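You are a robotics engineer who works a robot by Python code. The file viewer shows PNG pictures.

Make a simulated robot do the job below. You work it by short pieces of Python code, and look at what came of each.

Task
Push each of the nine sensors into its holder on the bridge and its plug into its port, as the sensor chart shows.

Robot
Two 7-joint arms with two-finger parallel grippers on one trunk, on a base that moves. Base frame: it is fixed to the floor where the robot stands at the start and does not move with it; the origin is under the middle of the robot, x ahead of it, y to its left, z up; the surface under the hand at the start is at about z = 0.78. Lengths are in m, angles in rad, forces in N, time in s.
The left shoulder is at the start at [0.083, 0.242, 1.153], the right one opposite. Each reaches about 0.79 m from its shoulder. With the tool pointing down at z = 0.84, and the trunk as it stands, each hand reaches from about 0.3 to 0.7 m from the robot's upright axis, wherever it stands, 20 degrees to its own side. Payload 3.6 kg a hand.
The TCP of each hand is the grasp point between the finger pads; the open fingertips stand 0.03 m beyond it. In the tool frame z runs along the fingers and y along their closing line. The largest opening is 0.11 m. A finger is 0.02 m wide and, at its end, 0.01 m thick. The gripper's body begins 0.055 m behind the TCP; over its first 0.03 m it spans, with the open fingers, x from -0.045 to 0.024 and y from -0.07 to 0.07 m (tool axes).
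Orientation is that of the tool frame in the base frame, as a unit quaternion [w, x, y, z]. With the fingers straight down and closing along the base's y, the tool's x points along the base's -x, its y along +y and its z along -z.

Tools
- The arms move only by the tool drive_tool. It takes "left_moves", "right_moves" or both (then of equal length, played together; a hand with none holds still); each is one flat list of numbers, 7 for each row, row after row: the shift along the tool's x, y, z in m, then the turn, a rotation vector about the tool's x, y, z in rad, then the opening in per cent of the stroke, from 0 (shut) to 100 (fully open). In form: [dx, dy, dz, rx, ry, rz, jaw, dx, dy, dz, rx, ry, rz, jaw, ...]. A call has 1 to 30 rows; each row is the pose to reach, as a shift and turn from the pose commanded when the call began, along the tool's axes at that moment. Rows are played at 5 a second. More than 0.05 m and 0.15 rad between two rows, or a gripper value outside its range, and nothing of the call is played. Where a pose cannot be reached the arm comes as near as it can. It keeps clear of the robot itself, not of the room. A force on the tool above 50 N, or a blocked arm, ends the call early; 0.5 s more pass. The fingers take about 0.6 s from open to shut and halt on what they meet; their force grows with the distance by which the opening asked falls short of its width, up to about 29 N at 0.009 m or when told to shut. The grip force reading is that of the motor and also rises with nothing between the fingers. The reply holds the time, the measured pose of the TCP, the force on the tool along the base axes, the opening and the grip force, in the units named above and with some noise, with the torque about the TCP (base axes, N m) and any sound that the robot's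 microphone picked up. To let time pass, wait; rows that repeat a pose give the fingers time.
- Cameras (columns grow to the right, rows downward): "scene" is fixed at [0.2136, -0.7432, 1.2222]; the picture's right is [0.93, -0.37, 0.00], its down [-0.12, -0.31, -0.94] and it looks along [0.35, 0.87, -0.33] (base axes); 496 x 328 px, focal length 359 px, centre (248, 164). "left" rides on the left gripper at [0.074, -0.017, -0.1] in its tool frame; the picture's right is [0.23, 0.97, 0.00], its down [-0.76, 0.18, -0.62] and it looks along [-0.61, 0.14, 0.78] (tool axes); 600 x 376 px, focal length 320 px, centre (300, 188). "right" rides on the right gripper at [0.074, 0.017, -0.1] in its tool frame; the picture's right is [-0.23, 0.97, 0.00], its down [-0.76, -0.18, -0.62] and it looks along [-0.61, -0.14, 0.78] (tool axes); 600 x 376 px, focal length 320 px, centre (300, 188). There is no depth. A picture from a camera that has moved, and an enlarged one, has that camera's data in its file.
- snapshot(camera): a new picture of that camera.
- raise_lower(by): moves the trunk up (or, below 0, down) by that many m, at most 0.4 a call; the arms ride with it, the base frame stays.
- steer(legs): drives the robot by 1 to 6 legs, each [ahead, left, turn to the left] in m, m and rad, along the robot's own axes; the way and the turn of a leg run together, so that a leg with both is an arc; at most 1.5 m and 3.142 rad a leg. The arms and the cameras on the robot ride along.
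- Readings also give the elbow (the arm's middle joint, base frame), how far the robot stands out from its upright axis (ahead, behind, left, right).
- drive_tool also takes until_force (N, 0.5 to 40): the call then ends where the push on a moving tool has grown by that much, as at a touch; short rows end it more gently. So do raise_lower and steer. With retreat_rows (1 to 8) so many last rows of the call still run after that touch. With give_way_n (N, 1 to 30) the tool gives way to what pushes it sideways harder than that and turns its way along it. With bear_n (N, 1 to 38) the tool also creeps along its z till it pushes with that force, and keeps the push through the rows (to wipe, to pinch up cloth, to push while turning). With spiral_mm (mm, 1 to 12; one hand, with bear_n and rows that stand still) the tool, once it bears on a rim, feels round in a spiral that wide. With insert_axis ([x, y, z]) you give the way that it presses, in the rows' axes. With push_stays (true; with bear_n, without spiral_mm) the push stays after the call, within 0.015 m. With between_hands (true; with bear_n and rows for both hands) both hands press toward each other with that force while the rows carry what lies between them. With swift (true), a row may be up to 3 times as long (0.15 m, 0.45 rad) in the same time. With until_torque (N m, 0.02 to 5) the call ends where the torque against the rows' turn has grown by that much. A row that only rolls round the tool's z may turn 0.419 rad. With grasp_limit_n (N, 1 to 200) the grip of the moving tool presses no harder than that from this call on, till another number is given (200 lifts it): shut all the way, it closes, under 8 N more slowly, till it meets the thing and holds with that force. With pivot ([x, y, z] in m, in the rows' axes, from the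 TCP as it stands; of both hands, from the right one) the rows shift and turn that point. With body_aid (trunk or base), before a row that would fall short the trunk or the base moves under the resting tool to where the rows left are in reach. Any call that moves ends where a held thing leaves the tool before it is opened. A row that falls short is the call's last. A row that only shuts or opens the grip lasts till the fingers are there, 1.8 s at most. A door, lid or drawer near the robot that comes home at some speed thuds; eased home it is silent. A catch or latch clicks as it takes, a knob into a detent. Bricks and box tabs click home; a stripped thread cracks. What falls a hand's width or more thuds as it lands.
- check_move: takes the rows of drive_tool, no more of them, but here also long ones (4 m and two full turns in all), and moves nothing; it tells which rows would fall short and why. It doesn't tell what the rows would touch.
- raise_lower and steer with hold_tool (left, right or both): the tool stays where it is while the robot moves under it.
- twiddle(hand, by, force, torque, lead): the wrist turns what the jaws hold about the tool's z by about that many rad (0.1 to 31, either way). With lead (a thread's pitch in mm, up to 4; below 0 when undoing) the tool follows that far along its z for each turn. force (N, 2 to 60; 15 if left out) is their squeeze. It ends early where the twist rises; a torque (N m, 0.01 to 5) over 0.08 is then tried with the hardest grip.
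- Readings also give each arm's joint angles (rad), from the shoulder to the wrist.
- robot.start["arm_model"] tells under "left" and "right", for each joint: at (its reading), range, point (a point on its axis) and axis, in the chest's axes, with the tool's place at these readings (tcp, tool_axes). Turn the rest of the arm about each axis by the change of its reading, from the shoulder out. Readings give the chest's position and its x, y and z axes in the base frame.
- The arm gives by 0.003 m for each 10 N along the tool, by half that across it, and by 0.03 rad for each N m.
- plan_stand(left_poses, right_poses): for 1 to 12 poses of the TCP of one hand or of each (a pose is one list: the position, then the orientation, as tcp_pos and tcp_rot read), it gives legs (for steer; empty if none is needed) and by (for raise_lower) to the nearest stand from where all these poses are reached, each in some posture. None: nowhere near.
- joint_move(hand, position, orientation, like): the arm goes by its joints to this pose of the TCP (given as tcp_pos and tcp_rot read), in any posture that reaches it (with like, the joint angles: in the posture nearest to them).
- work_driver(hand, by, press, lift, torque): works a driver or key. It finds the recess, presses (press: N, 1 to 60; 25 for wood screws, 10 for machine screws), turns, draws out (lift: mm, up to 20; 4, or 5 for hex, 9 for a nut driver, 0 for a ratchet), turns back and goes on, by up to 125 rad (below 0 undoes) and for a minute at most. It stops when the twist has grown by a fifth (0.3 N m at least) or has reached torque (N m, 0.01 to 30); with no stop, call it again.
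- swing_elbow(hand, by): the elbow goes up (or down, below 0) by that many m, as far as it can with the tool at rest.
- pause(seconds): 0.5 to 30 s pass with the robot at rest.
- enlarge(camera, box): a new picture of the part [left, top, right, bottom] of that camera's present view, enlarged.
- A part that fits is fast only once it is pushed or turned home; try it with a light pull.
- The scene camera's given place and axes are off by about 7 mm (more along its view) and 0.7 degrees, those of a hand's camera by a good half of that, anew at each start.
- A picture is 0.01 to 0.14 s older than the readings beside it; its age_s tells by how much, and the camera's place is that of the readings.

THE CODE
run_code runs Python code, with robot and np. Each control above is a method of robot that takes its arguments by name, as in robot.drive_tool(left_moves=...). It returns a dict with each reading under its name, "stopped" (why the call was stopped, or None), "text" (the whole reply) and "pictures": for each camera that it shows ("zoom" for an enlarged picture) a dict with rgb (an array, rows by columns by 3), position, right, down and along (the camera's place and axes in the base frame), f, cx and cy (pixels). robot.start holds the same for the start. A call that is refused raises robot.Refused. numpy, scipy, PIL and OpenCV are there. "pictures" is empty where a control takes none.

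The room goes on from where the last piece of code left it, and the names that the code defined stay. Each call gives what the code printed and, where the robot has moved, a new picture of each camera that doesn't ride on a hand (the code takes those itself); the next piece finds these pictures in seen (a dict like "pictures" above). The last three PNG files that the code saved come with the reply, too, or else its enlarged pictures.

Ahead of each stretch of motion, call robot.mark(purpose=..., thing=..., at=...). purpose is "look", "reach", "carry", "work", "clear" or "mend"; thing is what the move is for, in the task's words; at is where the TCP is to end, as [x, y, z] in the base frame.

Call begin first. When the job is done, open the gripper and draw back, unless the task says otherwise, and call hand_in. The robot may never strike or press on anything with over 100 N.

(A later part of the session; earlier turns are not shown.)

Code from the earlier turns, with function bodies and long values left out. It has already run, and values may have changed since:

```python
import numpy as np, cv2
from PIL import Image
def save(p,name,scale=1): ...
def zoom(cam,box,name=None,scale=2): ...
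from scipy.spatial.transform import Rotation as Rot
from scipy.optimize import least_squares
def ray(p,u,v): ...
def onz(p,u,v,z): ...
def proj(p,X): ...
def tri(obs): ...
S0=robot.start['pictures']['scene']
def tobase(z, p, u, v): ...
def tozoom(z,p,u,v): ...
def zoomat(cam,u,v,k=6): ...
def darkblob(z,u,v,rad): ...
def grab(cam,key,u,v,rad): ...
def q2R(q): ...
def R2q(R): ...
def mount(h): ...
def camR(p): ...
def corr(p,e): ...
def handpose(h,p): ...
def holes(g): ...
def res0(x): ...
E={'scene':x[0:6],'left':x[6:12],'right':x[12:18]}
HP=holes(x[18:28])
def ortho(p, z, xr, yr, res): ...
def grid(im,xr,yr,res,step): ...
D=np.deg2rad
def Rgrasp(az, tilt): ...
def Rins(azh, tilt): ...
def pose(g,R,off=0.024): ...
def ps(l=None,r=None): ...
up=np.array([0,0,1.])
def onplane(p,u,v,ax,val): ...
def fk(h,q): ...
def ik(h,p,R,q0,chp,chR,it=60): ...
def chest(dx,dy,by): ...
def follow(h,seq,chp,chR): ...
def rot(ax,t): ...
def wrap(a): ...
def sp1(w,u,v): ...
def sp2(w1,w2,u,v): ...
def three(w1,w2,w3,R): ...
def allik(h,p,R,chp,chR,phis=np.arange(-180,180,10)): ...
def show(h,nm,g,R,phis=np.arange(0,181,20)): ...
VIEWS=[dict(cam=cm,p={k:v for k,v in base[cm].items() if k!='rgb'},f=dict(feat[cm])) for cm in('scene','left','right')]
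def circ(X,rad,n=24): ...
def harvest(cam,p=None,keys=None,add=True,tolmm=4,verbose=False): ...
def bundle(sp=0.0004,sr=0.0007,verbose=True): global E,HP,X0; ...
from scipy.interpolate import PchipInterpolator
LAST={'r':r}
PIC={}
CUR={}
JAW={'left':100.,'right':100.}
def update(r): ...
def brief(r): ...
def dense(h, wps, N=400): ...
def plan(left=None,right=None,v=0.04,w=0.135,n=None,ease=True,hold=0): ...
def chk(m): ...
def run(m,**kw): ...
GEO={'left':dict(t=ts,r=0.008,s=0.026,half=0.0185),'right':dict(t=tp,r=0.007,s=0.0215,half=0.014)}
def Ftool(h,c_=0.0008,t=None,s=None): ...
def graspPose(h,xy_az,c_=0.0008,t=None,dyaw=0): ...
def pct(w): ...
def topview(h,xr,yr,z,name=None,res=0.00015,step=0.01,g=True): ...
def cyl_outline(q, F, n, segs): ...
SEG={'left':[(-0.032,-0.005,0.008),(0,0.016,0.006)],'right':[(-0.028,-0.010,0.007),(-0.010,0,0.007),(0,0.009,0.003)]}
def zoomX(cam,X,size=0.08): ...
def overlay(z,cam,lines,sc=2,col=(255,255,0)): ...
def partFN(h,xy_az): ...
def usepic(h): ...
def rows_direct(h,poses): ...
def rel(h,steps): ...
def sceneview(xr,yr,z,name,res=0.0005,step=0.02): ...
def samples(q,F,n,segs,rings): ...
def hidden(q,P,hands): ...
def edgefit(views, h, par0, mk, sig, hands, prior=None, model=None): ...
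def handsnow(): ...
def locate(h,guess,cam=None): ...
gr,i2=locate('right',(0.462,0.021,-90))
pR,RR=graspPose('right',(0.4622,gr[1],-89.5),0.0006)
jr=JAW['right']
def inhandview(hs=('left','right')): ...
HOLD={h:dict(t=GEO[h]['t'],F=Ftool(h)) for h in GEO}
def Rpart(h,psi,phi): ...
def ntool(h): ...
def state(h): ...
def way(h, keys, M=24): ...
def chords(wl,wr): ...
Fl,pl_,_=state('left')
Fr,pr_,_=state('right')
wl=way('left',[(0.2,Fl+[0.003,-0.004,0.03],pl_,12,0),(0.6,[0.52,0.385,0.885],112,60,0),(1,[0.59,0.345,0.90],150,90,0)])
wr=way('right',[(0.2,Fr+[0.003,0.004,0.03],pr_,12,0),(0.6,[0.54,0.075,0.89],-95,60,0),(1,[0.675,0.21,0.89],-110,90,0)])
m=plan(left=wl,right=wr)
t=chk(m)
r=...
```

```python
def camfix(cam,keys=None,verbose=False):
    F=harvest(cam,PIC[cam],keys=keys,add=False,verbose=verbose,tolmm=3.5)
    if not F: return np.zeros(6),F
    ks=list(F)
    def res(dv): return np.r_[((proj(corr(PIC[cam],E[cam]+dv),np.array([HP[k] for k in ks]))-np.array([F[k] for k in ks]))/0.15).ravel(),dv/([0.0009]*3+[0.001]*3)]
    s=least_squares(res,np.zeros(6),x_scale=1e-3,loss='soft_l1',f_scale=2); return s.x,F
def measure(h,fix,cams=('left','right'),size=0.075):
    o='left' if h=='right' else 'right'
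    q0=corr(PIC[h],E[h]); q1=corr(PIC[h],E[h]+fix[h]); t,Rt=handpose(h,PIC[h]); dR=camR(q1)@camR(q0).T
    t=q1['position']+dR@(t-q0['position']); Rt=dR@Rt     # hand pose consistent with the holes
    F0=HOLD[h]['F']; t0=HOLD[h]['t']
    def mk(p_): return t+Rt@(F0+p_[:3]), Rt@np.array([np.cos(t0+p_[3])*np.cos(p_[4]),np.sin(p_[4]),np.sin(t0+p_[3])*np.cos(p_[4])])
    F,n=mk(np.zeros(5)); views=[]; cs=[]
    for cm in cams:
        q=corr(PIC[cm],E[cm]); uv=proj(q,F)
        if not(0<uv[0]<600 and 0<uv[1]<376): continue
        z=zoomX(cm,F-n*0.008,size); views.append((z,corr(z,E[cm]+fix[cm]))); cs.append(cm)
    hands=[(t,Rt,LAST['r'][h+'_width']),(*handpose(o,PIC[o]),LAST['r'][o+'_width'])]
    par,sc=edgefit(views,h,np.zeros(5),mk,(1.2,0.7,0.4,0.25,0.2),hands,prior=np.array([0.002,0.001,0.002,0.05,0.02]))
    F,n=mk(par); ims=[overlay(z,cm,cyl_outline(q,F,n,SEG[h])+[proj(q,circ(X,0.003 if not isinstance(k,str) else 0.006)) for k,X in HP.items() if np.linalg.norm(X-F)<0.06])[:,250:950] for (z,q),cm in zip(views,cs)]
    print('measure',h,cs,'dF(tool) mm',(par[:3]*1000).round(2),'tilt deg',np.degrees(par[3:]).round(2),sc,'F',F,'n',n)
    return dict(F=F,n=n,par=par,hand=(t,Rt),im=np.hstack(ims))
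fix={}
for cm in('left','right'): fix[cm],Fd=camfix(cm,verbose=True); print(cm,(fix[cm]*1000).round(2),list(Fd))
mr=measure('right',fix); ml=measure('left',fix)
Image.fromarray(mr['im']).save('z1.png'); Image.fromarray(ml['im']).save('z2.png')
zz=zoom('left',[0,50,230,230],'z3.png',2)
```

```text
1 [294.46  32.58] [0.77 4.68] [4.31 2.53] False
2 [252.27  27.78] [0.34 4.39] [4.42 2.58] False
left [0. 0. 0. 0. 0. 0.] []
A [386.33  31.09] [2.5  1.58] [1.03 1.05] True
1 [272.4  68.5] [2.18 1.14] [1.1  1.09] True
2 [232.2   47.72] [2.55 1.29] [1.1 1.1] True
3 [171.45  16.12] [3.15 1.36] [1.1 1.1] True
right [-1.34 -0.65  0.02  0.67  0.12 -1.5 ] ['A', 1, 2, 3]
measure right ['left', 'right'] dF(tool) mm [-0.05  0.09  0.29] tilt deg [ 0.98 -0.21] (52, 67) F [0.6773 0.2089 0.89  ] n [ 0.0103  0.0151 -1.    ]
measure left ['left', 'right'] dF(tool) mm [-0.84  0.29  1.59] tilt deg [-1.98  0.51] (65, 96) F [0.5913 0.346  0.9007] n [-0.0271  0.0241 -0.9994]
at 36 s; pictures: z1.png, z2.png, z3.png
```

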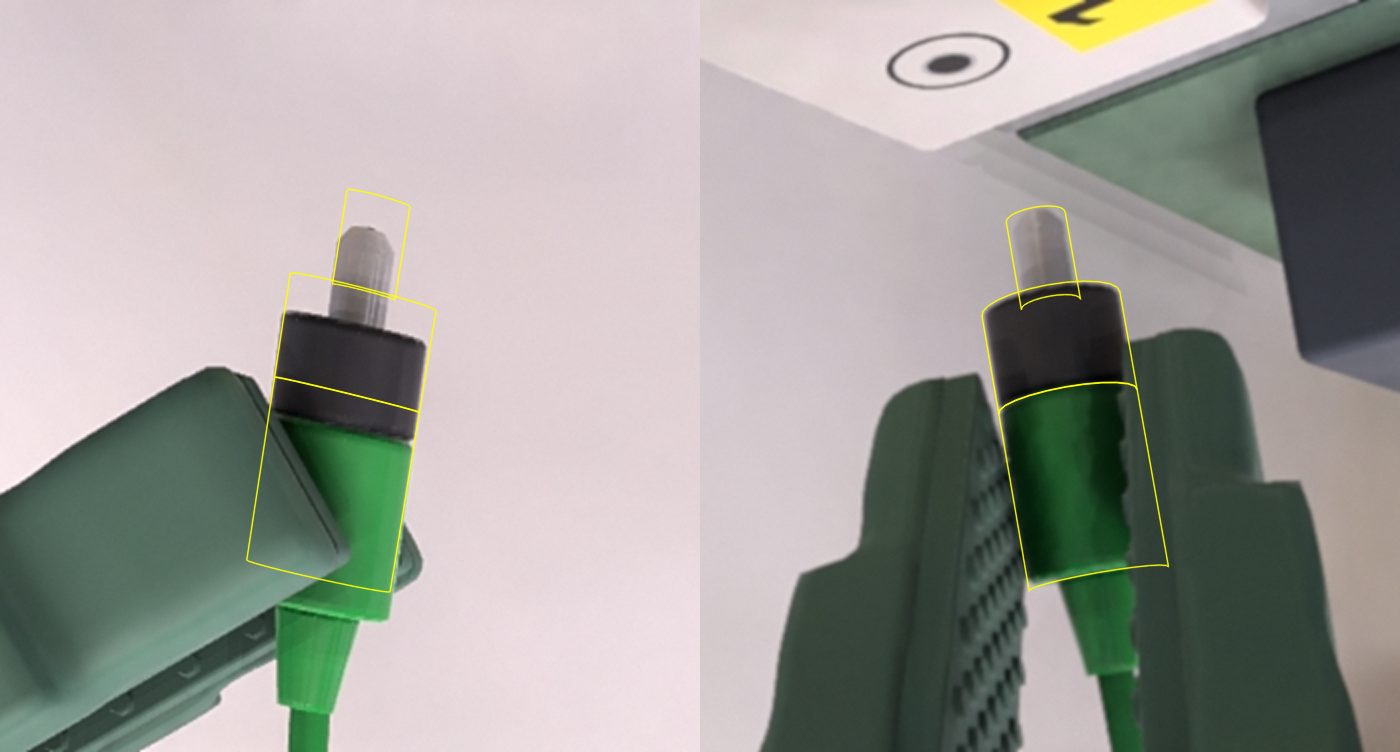

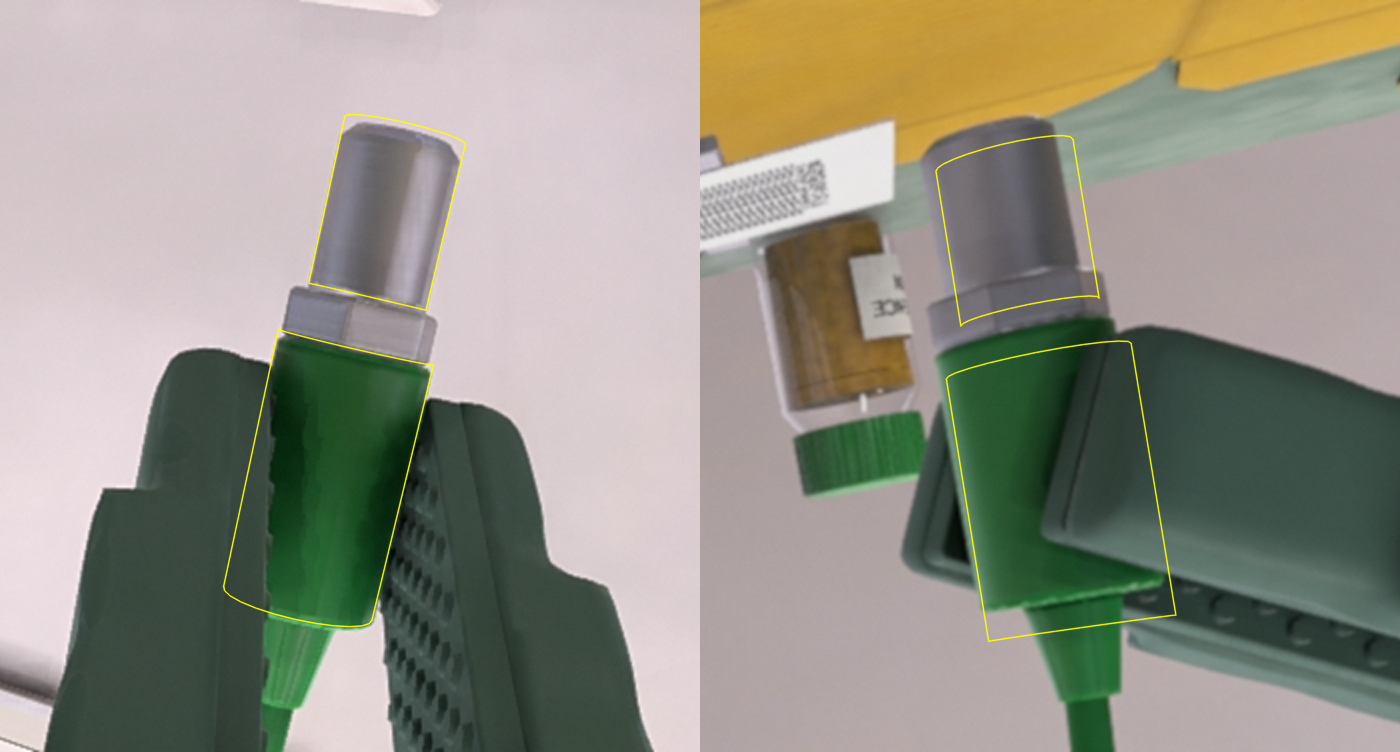

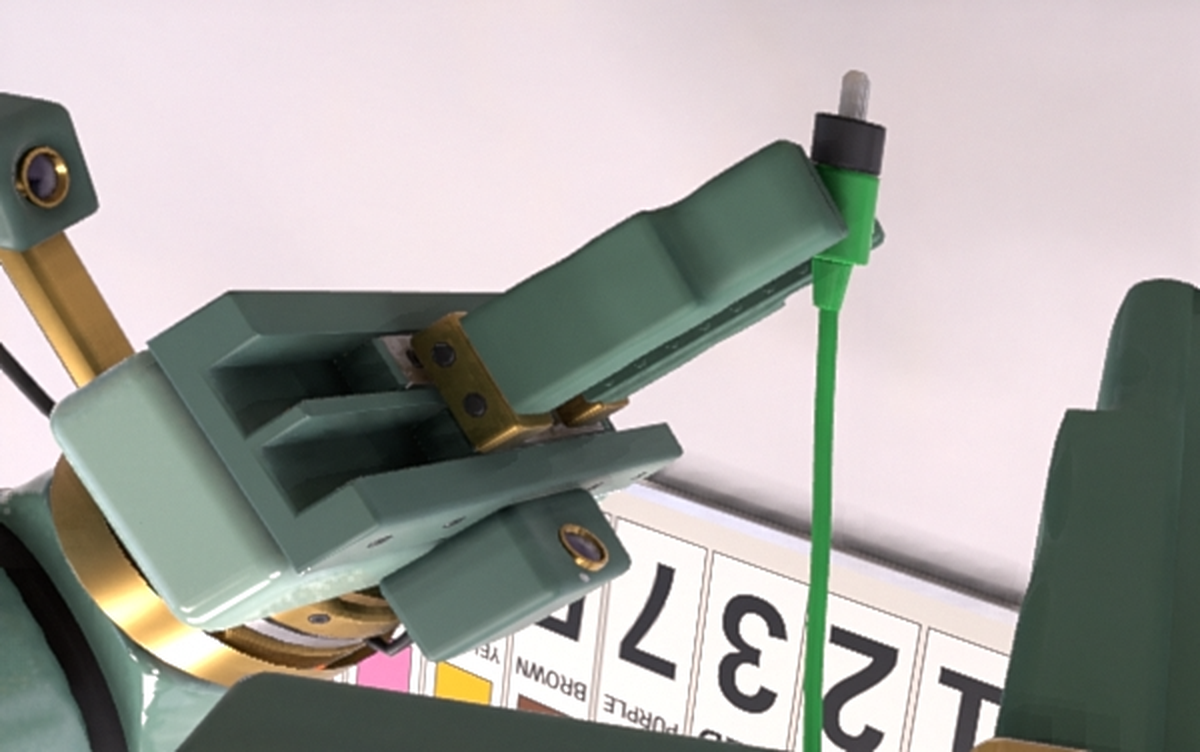

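```python
def findhole(cam,key,search=0.005,dv=np.zeros(6),ret=False):
    X=HP[key]; p=PIC[cam] if cam!='scene' else S0; q=corr(p,E[cam]+dv); H,W=p['rgb'].shape[:2]
    if (X-q['position'])@q['along']<0.05 or q['position'][2]<X[2]+0.008: return None
    port=not isinstance(key,str); Ro=0.0105 if port else 0.0095
    cu=proj(q,circ(X,Ro))
    if cu[:,0].min()<2 or cu[:,0].max()>W-2 or cu[:,1].min()<2 or cu[:,1].max()>H-2: return None
    z=zoomX(cam,X,0.06); qz=corr(z,E[cam]+dv); g=z['rgb'].astype(np.float32).mean(2)
    cu=proj(qz,circ(X,Ro)); x0,y0=np.floor(cu.min(0)).astype(int); x1,y1=np.ceil(cu.max(0)).astype(int)
    ss=3; uu,vv=np.meshgrid(x0+(np.arange((x1-x0)*ss)+0.5)/ss,y0+(np.arange((y1-y0)*ss)+0.5)/ss)
    dr=qz['along']+qz['right']*((uu-qz['cx'])/qz['f'])[...,None]+qz['down']*((vv-qz['cy'])/qz['f'])[...,None]
    tt=(X[2]-qz['position'][2])/np.minimum(dr[...,2],-1e-4); rr=np.linalg.norm(qz['position']+dr*tt[...,None]-X,axis=-1)
    T=np.ones_like(rr); T[rr<(0.0033 if port else 0.0066)]=0
    if port: T[(rr>0.0080)&(rr<0.0087)]=0.1
    T=cv2.GaussianBlur(cv2.resize(T.astype(np.float32),(x1-x0,y1-y0),interpolation=cv2.INTER_AREA),(0,0),0.8)
    Mk=(cv2.resize((rr<Ro).astype(np.float32),(x1-x0,y1-y0),interpolation=cv2.INTER_AREA)>0.3).astype(np.float32)
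    sp_=int(search*qz['f']/np.linalg.norm(X-qz['position']))+2; pad=sp_+80
    gp=cv2.copyMakeBorder(g,pad,pad,pad,pad,cv2.BORDER_REPLICATE); sub=gp[y0-sp_+pad:y1+sp_+pad,x0-sp_+pad:x1+sp_+pad]
    C=np.nan_to_num(cv2.matchTemplate(sub,T,cv2.TM_CCOEFF_NORMED,mask=Mk),nan=0,posinf=0,neginf=0); C[C>1.01]=0
    j,i=np.unravel_index(np.argmax(C),C.shape); sc=C[j,i]
    if not(0<i<C.shape[1]-1 and 0<j<C.shape[0]-1): return None
    di=0.5*(C[j,i-1]-C[j,i+1])/(C[j,i-1]-2*sc+C[j,i+1]); dj=0.5*(C[j-1,i]-C[j+1,i])/(C[j-1,i]-2*sc+C[j+1,i])
    uv=proj(qz,X)+[i+di-sp_,j+dj-sp_]
    return tobase(z,p,*uv),float(sc)
def camfix(cam,near,nmax=6,verbose=True,add=True,thr=0.62):
    ks=sorted(HP,key=lambda k:np.linalg.norm(HP[k]-near))[:nmax+4]; F={}; S={}
    for k in ks:
        o=findhole(cam,k)
        if o is not None:
            S[k]=round(o[1],2)
            if o[1]>thr: F[k]=o[0]
        if len(F)>=nmax: break
    if not F:
        print('camfix',cam,'none',S); return np.zeros(6),F
    ks=list(F); p=PIC[cam] if cam!='scene' else S0
    def res(dv): return np.r_[((proj(corr(p,E[cam]+dv),np.array([HP[k] for k in ks]))-np.array([F[k] for k in ks]))/0.2).ravel(),dv/([0.0015]*3+[0.002]*3)]
    s=least_squares(res,np.zeros(6),x_scale=1e-3,loss='soft_l1',f_scale=2)
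    if verbose: print('camfix',cam,'world shift mm',(camR(p)@s.x[:3]*1000).round(2),'rot',(s.x[3:]*1000).round(1),S,'res px',np.abs(s.fun[:-6]*0.2).max().round(2))
    if add and len(F)>=2 and cam!='scene' and not any(np.allclose(v['p']['position'],p['position']) for v in VIEWS): VIEWS.append(dict(cam=cam,p={k:v for k,v in p.items() if k!='rgb'},f=F))
    return s.x,F
for h in('left','right'): print(h,handpose(h,PIC[h])[0],LAST['r'][h+'_tcp_pos'])
for cm in('left','right'): fix[cm],Fd=camfix(cm,HP[1])
mr=measure('right',fix); ml=measure('left',fix)
Image.fromarray(mr['im']).save('z1.png'); Image.fromarray(ml['im']).save('z2.png')
r=LAST['r']
for h in('left','right'):
    t,R,_=fk(h,r[h+'_joint angles']); print(h,np.array(r['chest position'])+np.array(r['chest axes']).T@t)
```

```text
left [0.5688 0.3587 0.9304] [0.5695, 0.3594, 0.9277]
right [0.6683 0.1876 0.9243] [0.668, 0.1864, 0.9247]
camfix left world shift mm [ 0.31  1.87 -3.05] rot [1.3 0.8 0.7] {1: 0.72, 2: 0.65, 3: 0.65, 4: 0.59, 5: 0.45} res px 0.07
camfix right world shift mm [ 0.91 -0.64 -0.82] rot [-0.   0.6 -4. ] {1: 0.87, 2: 0.88, 'A': 0.98} res px 0.22
measure right ['left', 'right'] dF(tool) mm [-0.91 -0.21  2.  ] tilt deg [0.55 1.16] (76, 106) F [0.6781 0.2105 0.8897] n [-0.0122  0.0157 -1.    ]
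measure left ['left', 'right'] dF(tool) mm [-1.21  0.31  1.83] tilt deg [-0.64  0.36] (88, 120) F [0.592  0.3478 0.8977] n [-0.0093  0.011  -0.9999]
left [0.5693 0.3581 0.9293]
right [0.6675 0.1872 0.9258]
at 36 s; pictures: z1.png, z2.png
```

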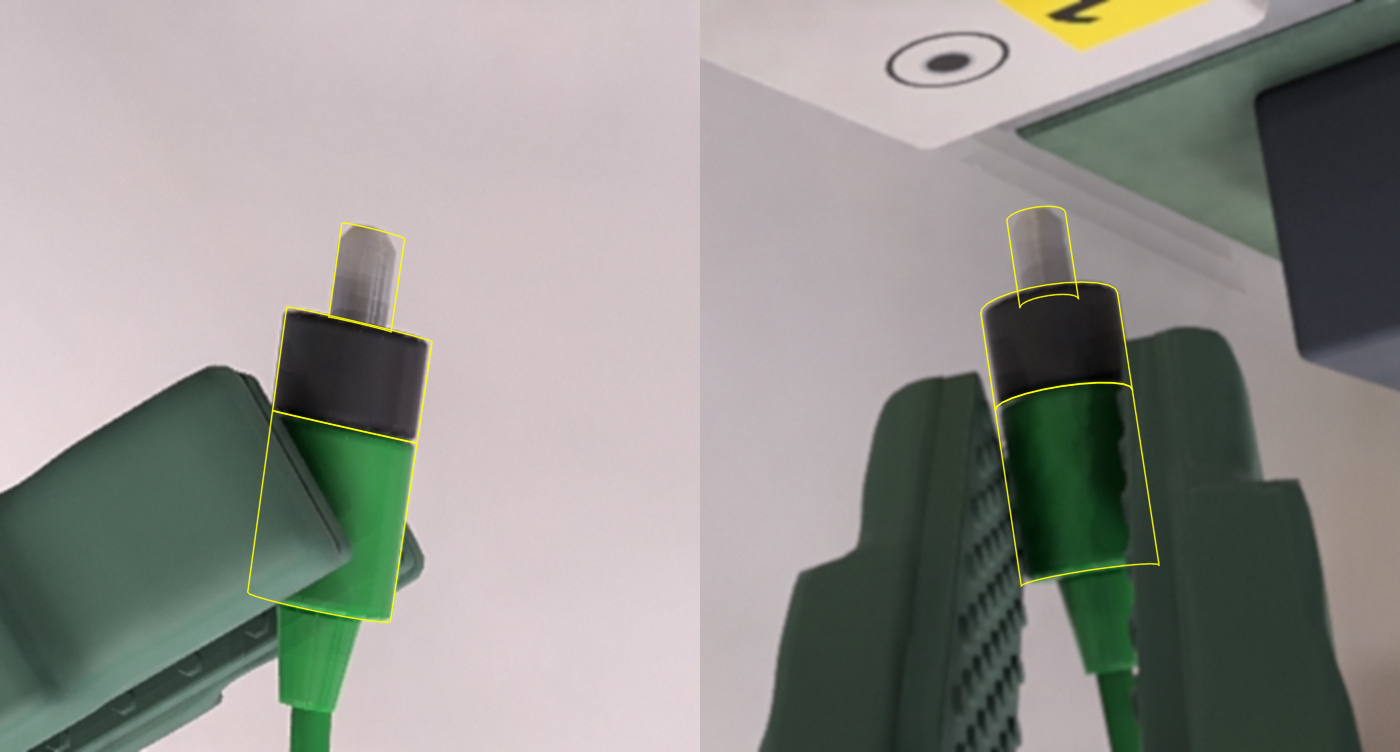

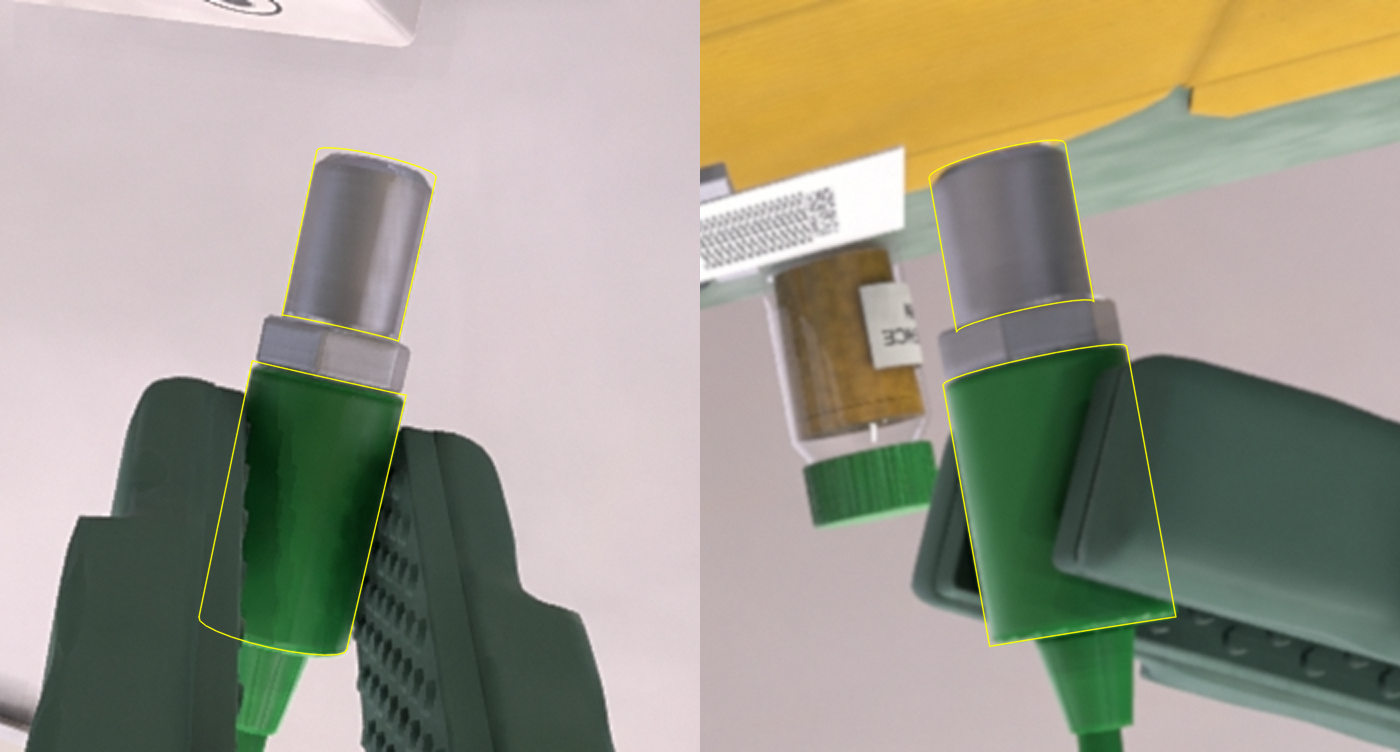

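```python
bundle(0.001,0.0013)
def update(r):
    LAST['r']=r
    for h in('left','right'):
        p=dict(robot.snapshot(camera=h)['pictures'][h]); t,Rt=handpose(h,p)
        t2=np.array(r[h+'_tcp_pos']); R2=q2R(r[h+'_tcp_rot'])
        CUR[h]=((t+t2)/2, Rot.from_matrix([Rt,R2]).mean().as_matrix())
        m_,Rm=mount(h); p['position']=CUR[h][0]+CUR[h][1]@m_; p['right'],p['down'],p['along']=(CUR[h][1]@Rm).T; PIC[h]=p
def enl(cam,box):
    z=dict(robot.enlarge(camera=cam,box=[float(x) for x in box])['pictures']['zoom'])
    if cam!='scene':
        for k in('position','right','down','along'): z[k]=PIC[cam][k]
    return z
def zoomat(cam,u,v,k=6):
    W,H=(496,328) if cam=='scene' else (600,376); w,h=W/k,H/k
    l=min(max(u-w/2,0),W-w); t=min(max(v-h/2,0),H-h); return enl(cam,[l,t,l+w,t+h])
def topview(h,xr,yr,z,name=None,res=0.00015,step=0.01,g=True):
    q=corr(PIC[h],E[h]); uv=proj(q,np.array([[x,y,z] for x in xr for y in yr]))
    zz=enl(h,[max(uv[:,0].min(),0),max(uv[:,1].min(),0),min(uv[:,0].max(),600),min(uv[:,1].max(),376)])
    o=ortho(corr(zz,E[h]),z,xr,yr,res)
    if name: Image.fromarray(grid(o,xr,yr,res,step) if g else o).save(name)
    return o
def servo(h,key,name='z1.png'):
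    for cm in('left','right'): fix[cm],Fd=camfix(cm,HP[key])
    m_=measure(h,fix); Image.fromarray(m_['im']).save(name)
    tip=m_['F']+m_['n']*(0.009 if h=='right' else 0.016)
    print('tip - hole mm',((tip-HP[key])*1000).round(2),'face - hole',((m_['F']-HP[key])*1000).round(2),'lean deg',np.degrees(m_['n'][:2]).round(2)); return m_
for cm in('left','right'): fix[cm],Fd=camfix(cm,HP[1])
mr=measure('right',fix)
Fr,pr_,ph_=state('right'); dF=HP[1]+[0,0,0.014]-mr['F']
wr=way('right',[(0.6,Fr+dF*[0.85,0.85,0.45],-110,90,0),(1,Fr+dF,-110,90,0)])
m=plan(right=wr,v=0.03); t=chk(m)
if 'every row' in t:
    robot.mark(purpose='carry',thing='green plug to port 1',at=[float(x) for x in wr[-1][1]])
    r=run(m); mr=servo('right',1); save(PIC['left'],'left.png',2); save(PIC['right'],'right.png',2)
```

```text
cost 17.30900382622234 273
[[ 0.0034  0.005  -0.0026 -0.0092  0.0071  0.0056]
 [-0.0033  0.001  -0.0001  0.0066  0.0056  0.0015]
 [-0.0001 -0.0018 -0.0037  0.0025  0.0066 -0.0066]]
[0.6358 0.0736 0.8419 0.0008 0.048  0.7128 0.0737 0.8379 0.0007 0.042  0.0096 0.0297 0.0556] 
 [0.0006 0.0004 0.0008 0.0013 0.0001 0.0007 0.0005 0.0008 0.0013 0.0001 0.0002 0.0007 0.0003]
[[-0.   -0.   -0.    0.   -0.   -0.  ]
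 [-0.44  0.55  0.18 -0.11 -0.38  0.06]
 [ 0.33  0.31 -0.48 -0.11  0.27  0.39]
 [-0.18 -0.31  1.13  0.29  0.76  0.03]
 [ 0.34 -0.05 -0.48  0.58  0.01 -0.31]
 [-1.19  0.21 -0.56 -0.12 -0.77 -0.36]
 [ 0.14  0.08 -0.37  0.51  0.18 -0.2 ]
 [ 0.29 -0.57 -0.32 -0.41 -0.31  1.03]
 [ 1.11 -1.55 -0.31  0.57  0.66  0.2 ]
 [ 0.22 -0.06  0.19 -0.35  0.61 -1.6 ]]
camfix left world shift mm [ 0.41  0.61 -1.75] rot [0.7 0.7 0.3] {1: 0.73, 2: 0.66, 3: 0.66, 4: 0.58, 5: 0.45} res px 0.02
camfix right world shift mm [-0.11  0.24  0.01] rot [-0.2  0.6 -1.3] {1: 0.87, 2: 0.87, 'A': 0.99} res px 0.1
measure right ['left', 'right'] dF(tool) mm [-0.42 -0.06  0.69] tilt deg [0.44 0.67] (74, 98) F [0.6764 0.2102 0.891 ] n [-0.007   0.0126 -1.0001]
5 rows; every row is in reach
t 37.2 stopped: None
  left tcp [0.5692 0.3592 0.929 ] F [0.2, -0.2, -0.6] T [0.03, -0.01, 0.01] w 0.0145 28.7 elbow [0.2401, 0.6685, 1.0397] q [0.984, 1.344, -1.054, 2.372, 0.567, -0.667, 1.148]
  right tcp [0.7046 0.24   0.8868] F [0.4, -0.2, -0.2] T [-0.01, 0.0, 0.01] w 0.0126 29.2 elbow [0.4587, -0.1099, 0.9851] q [1.395, 0.079, -1.161, 1.115, 1.609, -1.016, -0.122]
  > right joints allow a turn about the tool's z of: [3.142, -2.793]
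camfix left none {1: 0.61, 2: 0.54, 3: 0.57, 4: 0.48, 5: 0.48}
camfix right world shift mm [-0.11  0.22 -0.52] rot [ 0.   0.8 -2.2] {1: 0.78, 2: 0.8, 'A': 0.95} res px 0.09
measure right ['left', 'right'] dF(tool) mm [-0.47  0.02  0.46] tilt deg [0.66 2.61] (72, 95) F [0.7127 0.2625 0.8532] n [-0.0357  0.0274 -0.999 ]
tip - hole mm [-0.34  0.08  6.29] face - hole [-0.02 -0.17 15.28] lean deg [-2.04  1.57]
at 37 s; pictures: scene, z1.png, left.png, right.png
```

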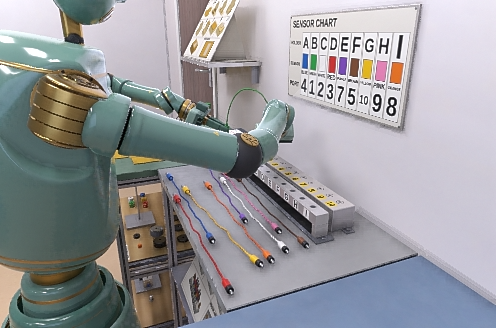

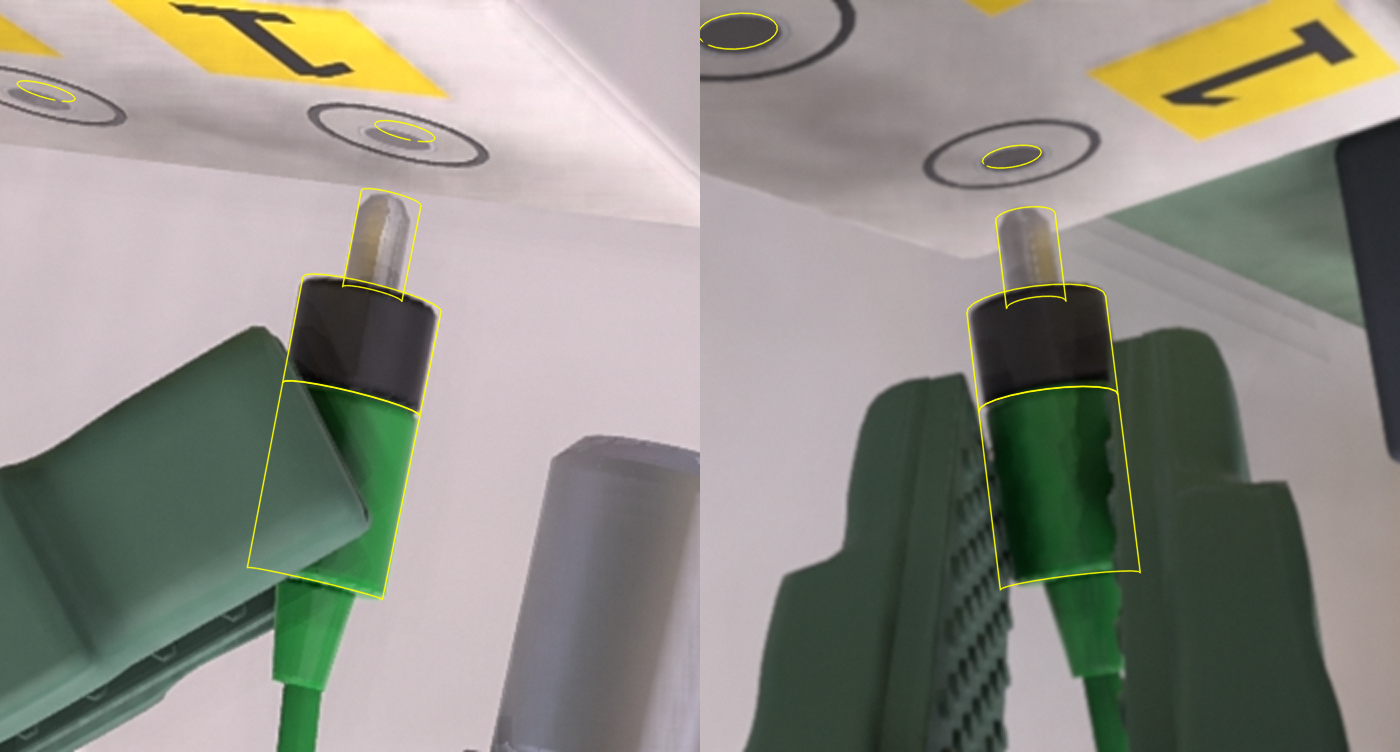

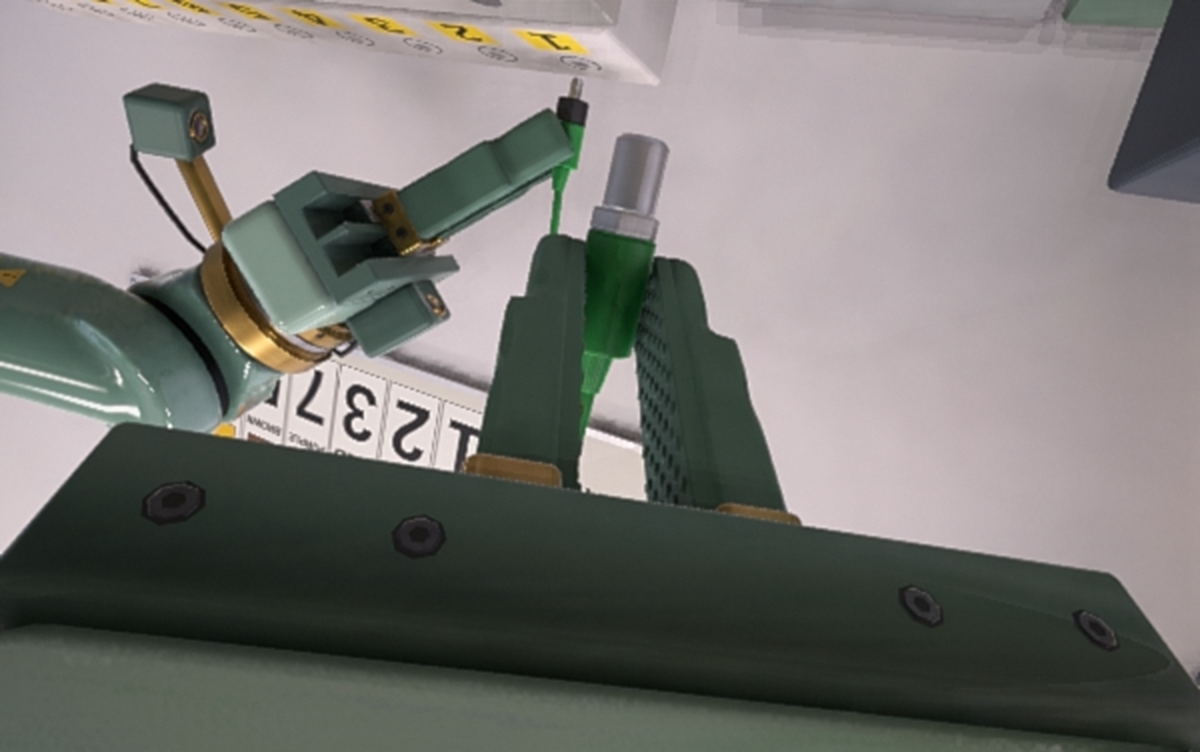

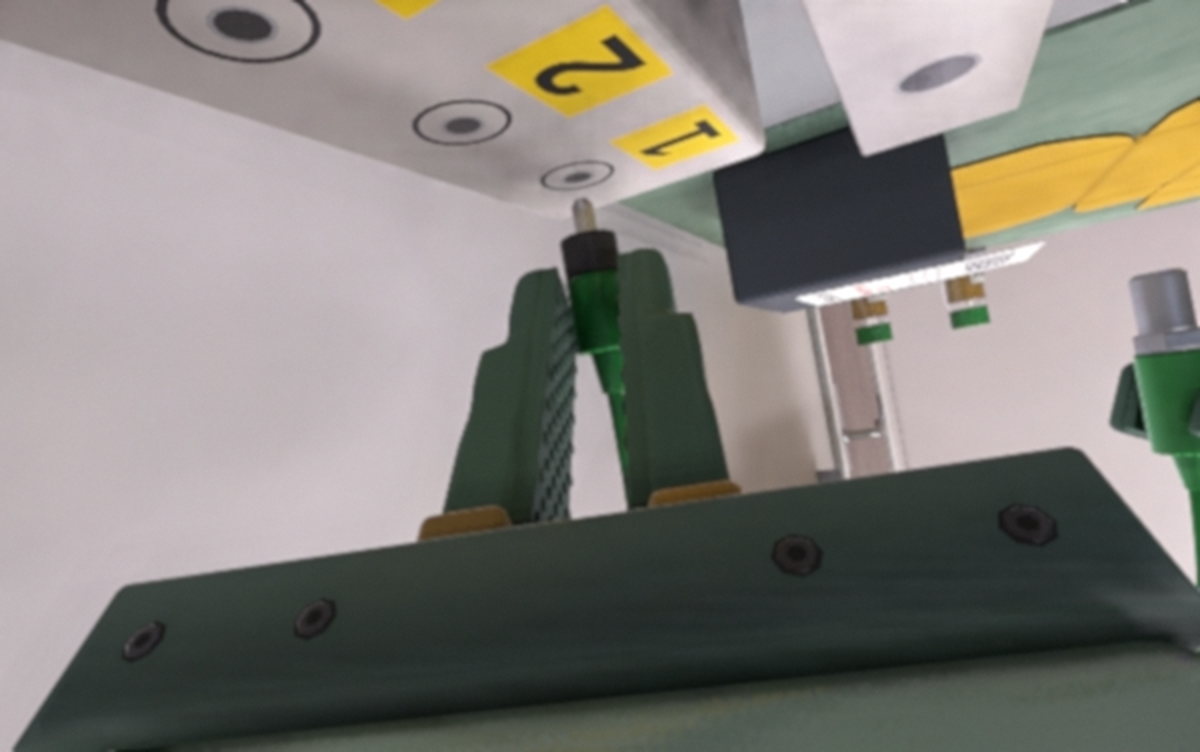

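```python
robot.mark(purpose='work',thing='green plug into port 1',at=[0.7046,0.2395,0.871])
z0=CUR['right'][0][2]
r=run(dict(right_moves=rel('right',[((0.0001,-0.0004,-z),0) for z in(0.004,0.007,0.009,0.011,0.013,0.0145,0.016,0.017,0.018,0.019)])),until_force=12)
print('went',z0-CUR['right'][0][2])
import inspect
def camfix2(cam,near,**k): return camfix(cam,near,thr=0.5,**k)
def servo(h,key,name='z1.png'):
    for cm in('left','right'): fix[cm],Fd=camfix2(cm,HP[key])
    m_=measure(h,fix); Image.fromarray(m_['im']).save(name)
    tip=m_['F']+m_['n']*(0.009 if h=='right' else 0.016)
    print('tip - hole mm',((tip-HP[key])*1000).round(2),'face - hole',((m_['F']-HP[key])*1000).round(2),'lean deg',np.degrees(m_['n'][:2]).round(2)); return m_
mr=servo('right',1)
```

```text
t 39.6 stopped: None
  left tcp [0.568  0.358  0.9292] F [-0.5, -0.1, 0.6] T [-0.01, 0.03, -0.01] w 0.0145 29.5 elbow [0.2401, 0.6685, 1.0397] q [0.984, 1.344, -1.054, 2.372, 0.567, -0.667, 1.148]
  right tcp [0.7042 0.2396 0.8711] F [-0.8, -1.4, 7.9] T [0.11, -0.04, 0.02] w 0.0126 28.9 elbow [0.4497, -0.1093, 0.9769] q [1.363, 0.073, -1.155, 1.096, 1.599, -0.984, -0.168]
  > right joints allow a turn about the tool's z of: [3.142, -2.793]
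  > heard: snap
went 0.01573629876556959
camfix left world shift mm [ 0.76  1.02 -0.33] rot [-0.   0.7  0.3] {1: 0.38, 2: 0.36, 3: 0.55, 4: 0.44, 5: 0.43} res px 0.02
camfix right world shift mm [-0.34  0.49  0.56] rot [-1.6 -3.6 -4. ] {1: 0.32, 2: 0.53, 'A': 0.83, 3: 0.73, 'B': 0.95} res px 0.73
measure right ['left', 'right'] dF(tool) mm [-0.43  0.2   0.85] tilt deg [-0.12 -0.45] (72, 99) F [0.7128 0.2627 0.8386] n [ 0.0164  0.0058 -0.9998]
tip - hole mm [ 0.25  0.09 -8.26] face - hole [0.1  0.04 0.74] lean deg [0.94 0.33]
at 40 s; pictures: scene, z1.png
```

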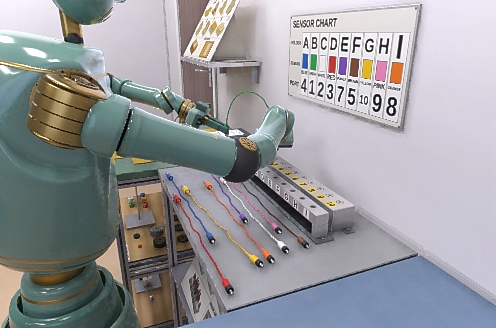

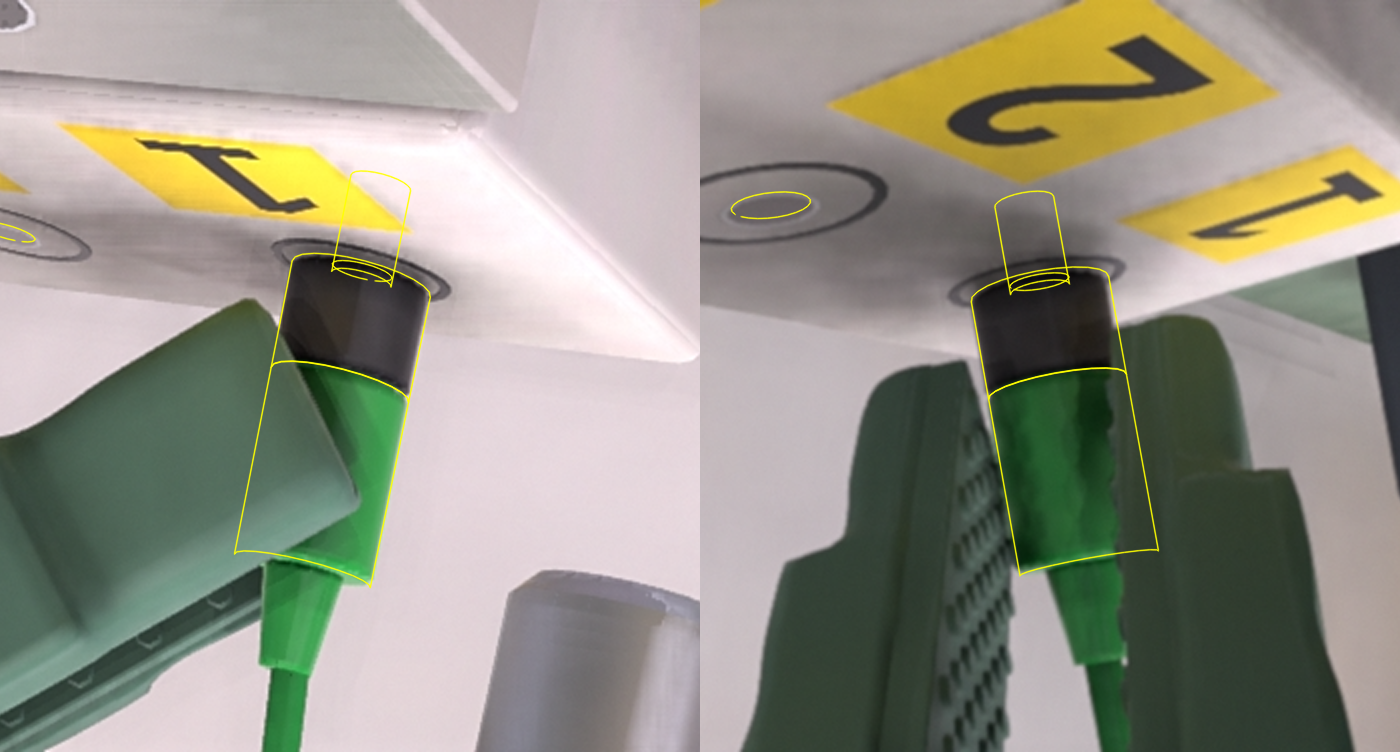

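```python
z0=CUR['right'][0][2]
r=run(dict(right_moves=rel('right',[((0,0,z),0) for z in(0.003,0.0048,0.0048,0.0048)])))
print('went',CUR['right'][0][2]-z0)
mr=servo('right',1)
```

```text
t 40.4 stopped: None
  left tcp [0.5684 0.3582 0.9292] F [0.3, -0.6, -0.5] T [-0.01, -0.01, -0.03] w 0.0145 29.1 elbow [0.2401, 0.6685, 1.0397] q [0.984, 1.346, -1.054, 2.372, 0.567, -0.667, 1.148]
  right tcp [0.7044 0.2399 0.8709] F [-1.1, -0.2, 2.0] T [0.04, 0.0, -0.01] w 0.0126 28.6 elbow [0.4529, -0.1064, 0.9806] q [1.368, 0.072, -1.159, 1.094, 1.599, -0.993, -0.159]
  > right joints allow a turn about the tool's z of: [3.142, -2.793]
went -0.0001004780381030912
camfix left world shift mm [ 0.8   1.08 -0.36] rot [0.  0.7 0.4] {1: 0.38, 2: 0.37, 3: 0.55, 4: 0.45, 5: 0.45} res px 0.02
camfix right world shift mm [0.41 0.55 0.6 ] rot [-0.6  0.3 -1.2] {1: 0.32, 2: 0.55, 'A': 0.86, 3: 0.75} res px 0.19
measure right ['left', 'right'] dF(tool) mm [-0.34  0.2   0.54] tilt deg [0.15 0.71] (79, 96) F [0.7128 0.2629 0.8385] n [-0.0086  0.0111 -0.9999]
tip - hole mm [ 0.02  0.32 -8.43] face - hole [0.1  0.22 0.57] lean deg [-0.5   0.64]
at 40 s; pictures: scene, z1.png
```

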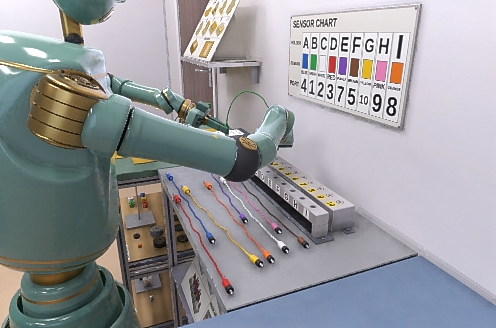

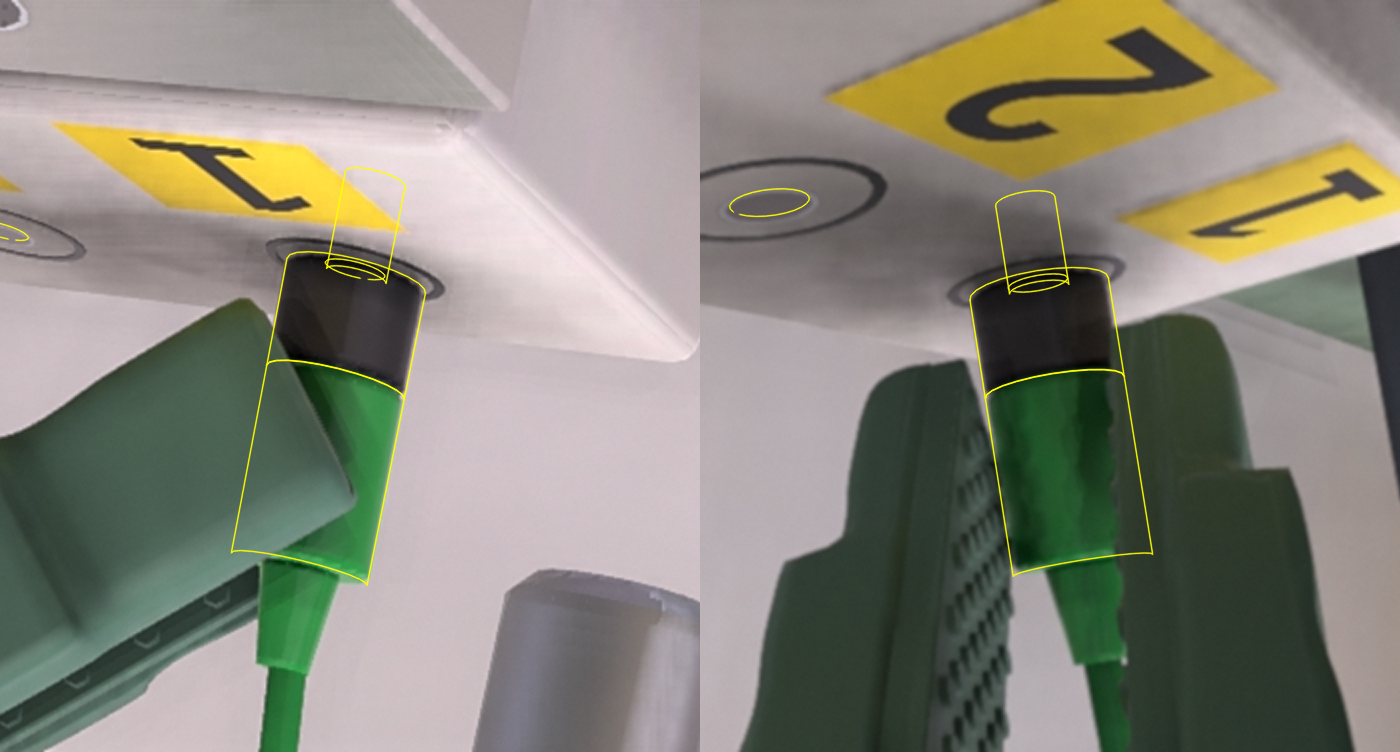

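```python
r=run(dict(right_moves=rel('right',[((0,0,z),0) for z in(0.002,0.0035,0.0045,0.0045,0.0045)])))
print('went',CUR['right'][0][2]-z0)
mr=servo('right',1)
```

```text
t 41.8 stopped: None
  left tcp [0.5698 0.3585 0.9291] F [0.5, 0.8, -0.4] T [0.01, -0.01, 0.01] w 0.0145 29.0 elbow [0.2401, 0.6685, 1.0397] q [0.984, 1.346, -1.054, 2.374, 0.567, -0.667, 1.148]
  right tcp [0.7041 0.2403 0.874 ] F [-0.1, -1.7, -7.3] T [-0.19, 0.09, -0.02] w 0.0126 29.1 elbow [0.457, -0.1053, 0.9812] q [1.375, 0.072, -1.162, 1.1, 1.597, -1.004, -0.141]
  > right joints allow a turn about the tool's z of: [3.142, -2.793]
went 0.002985253832792467
camfix left world shift mm [ 0.5   0.82 -0.74] rot [0.3 0.5 0.4] {1: 0.36, 2: 0.4, 3: 0.56, 4: 0.46, 5: 0.46} res px 0.02
camfix right world shift mm [ 0.55  0.42 -0.72] rot [-0.2  0.1 -1.3] {1: 0.32, 2: 0.65, 'A': 0.93, 3: 0.81} res px 0.08
measure right ['left', 'right'] dF(tool) mm [-0.37  0.25  0.72] tilt deg [0.09 0.07] (80, 98) F [0.7127 0.2629 0.8398] n [-0.0002 -0.0042 -1.    ]
tip - hole mm [-0.01  0.21 -7.07] face - hole [-0.01  0.24  1.93] lean deg [-0.01 -0.24]
at 42 s; pictures: scene, z1.png
```

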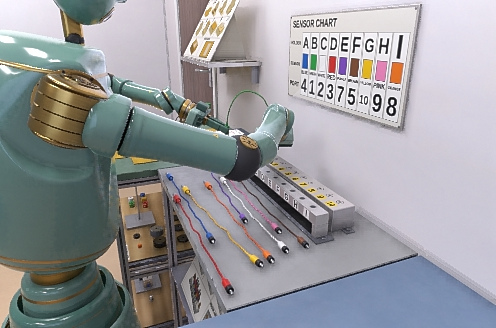

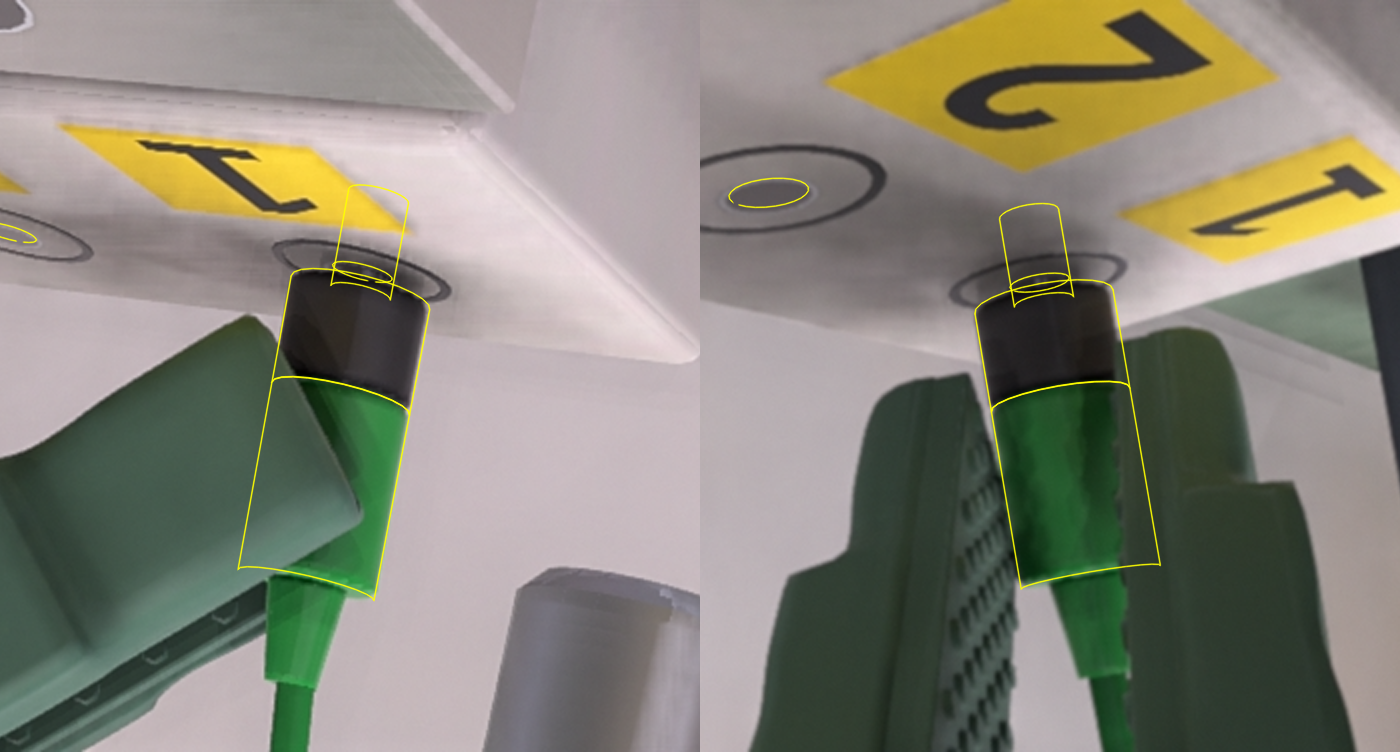

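```python
r=run(dict(right_moves=rel('right',[((0,0,-z),0) for z in(0.004,0.007,0.0085,0.0085)])))
print('went',CUR['right'][0][2]-z0)
mr=servo('right',1)
```

```text
t 42.6 stopped: None
  left tcp [0.5677 0.3582 0.9295] F [-0.1, 0.2, -1.3] T [-0.01, 0.02, 0.04] w 0.0145 29.0 elbow [0.2401, 0.6685, 1.0397] q [0.983, 1.344, -1.054, 2.372, 0.565, -0.667, 1.148]
  right tcp [0.705  0.2396 0.8722] F [-0.8, -1.2, 5.3] T [0.09, -0.04, -0.02] w 0.0126 28.8 elbow [0.456, -0.1106, 0.9788] q [1.365, 0.075, -1.154, 1.1, 1.597, -0.988, -0.164]
  > right joints allow a turn about the tool's z of: [3.142, -2.793]
went 0.0011685360797178967
camfix left world shift mm [ 0.73  1.11 -0.71] rot [0.2 0.7 0.4] {1: 0.35, 2: 0.39, 3: 0.56, 4: 0.45, 5: 0.44} res px 0.02
camfix right world shift mm [-0.41  0.59  0.68] rot [-0.6  0.5 -1.1] {1: 0.31, 2: 0.58, 'A': 0.87, 3: 0.78} res px 0.23
measure right ['left', 'right'] dF(tool) mm [-0.39 -0.11  0.63] tilt deg [0.59 0.18] (74, 97) F [0.7131 0.2628 0.84  ] n [ 0.0073  0.0217 -0.9997]
tip - hole mm [ 0.49  0.35 -6.91] face - hole [0.43 0.16 2.09] lean deg [0.42 1.24]
at 43 s; pictures: scene, z1.png
```

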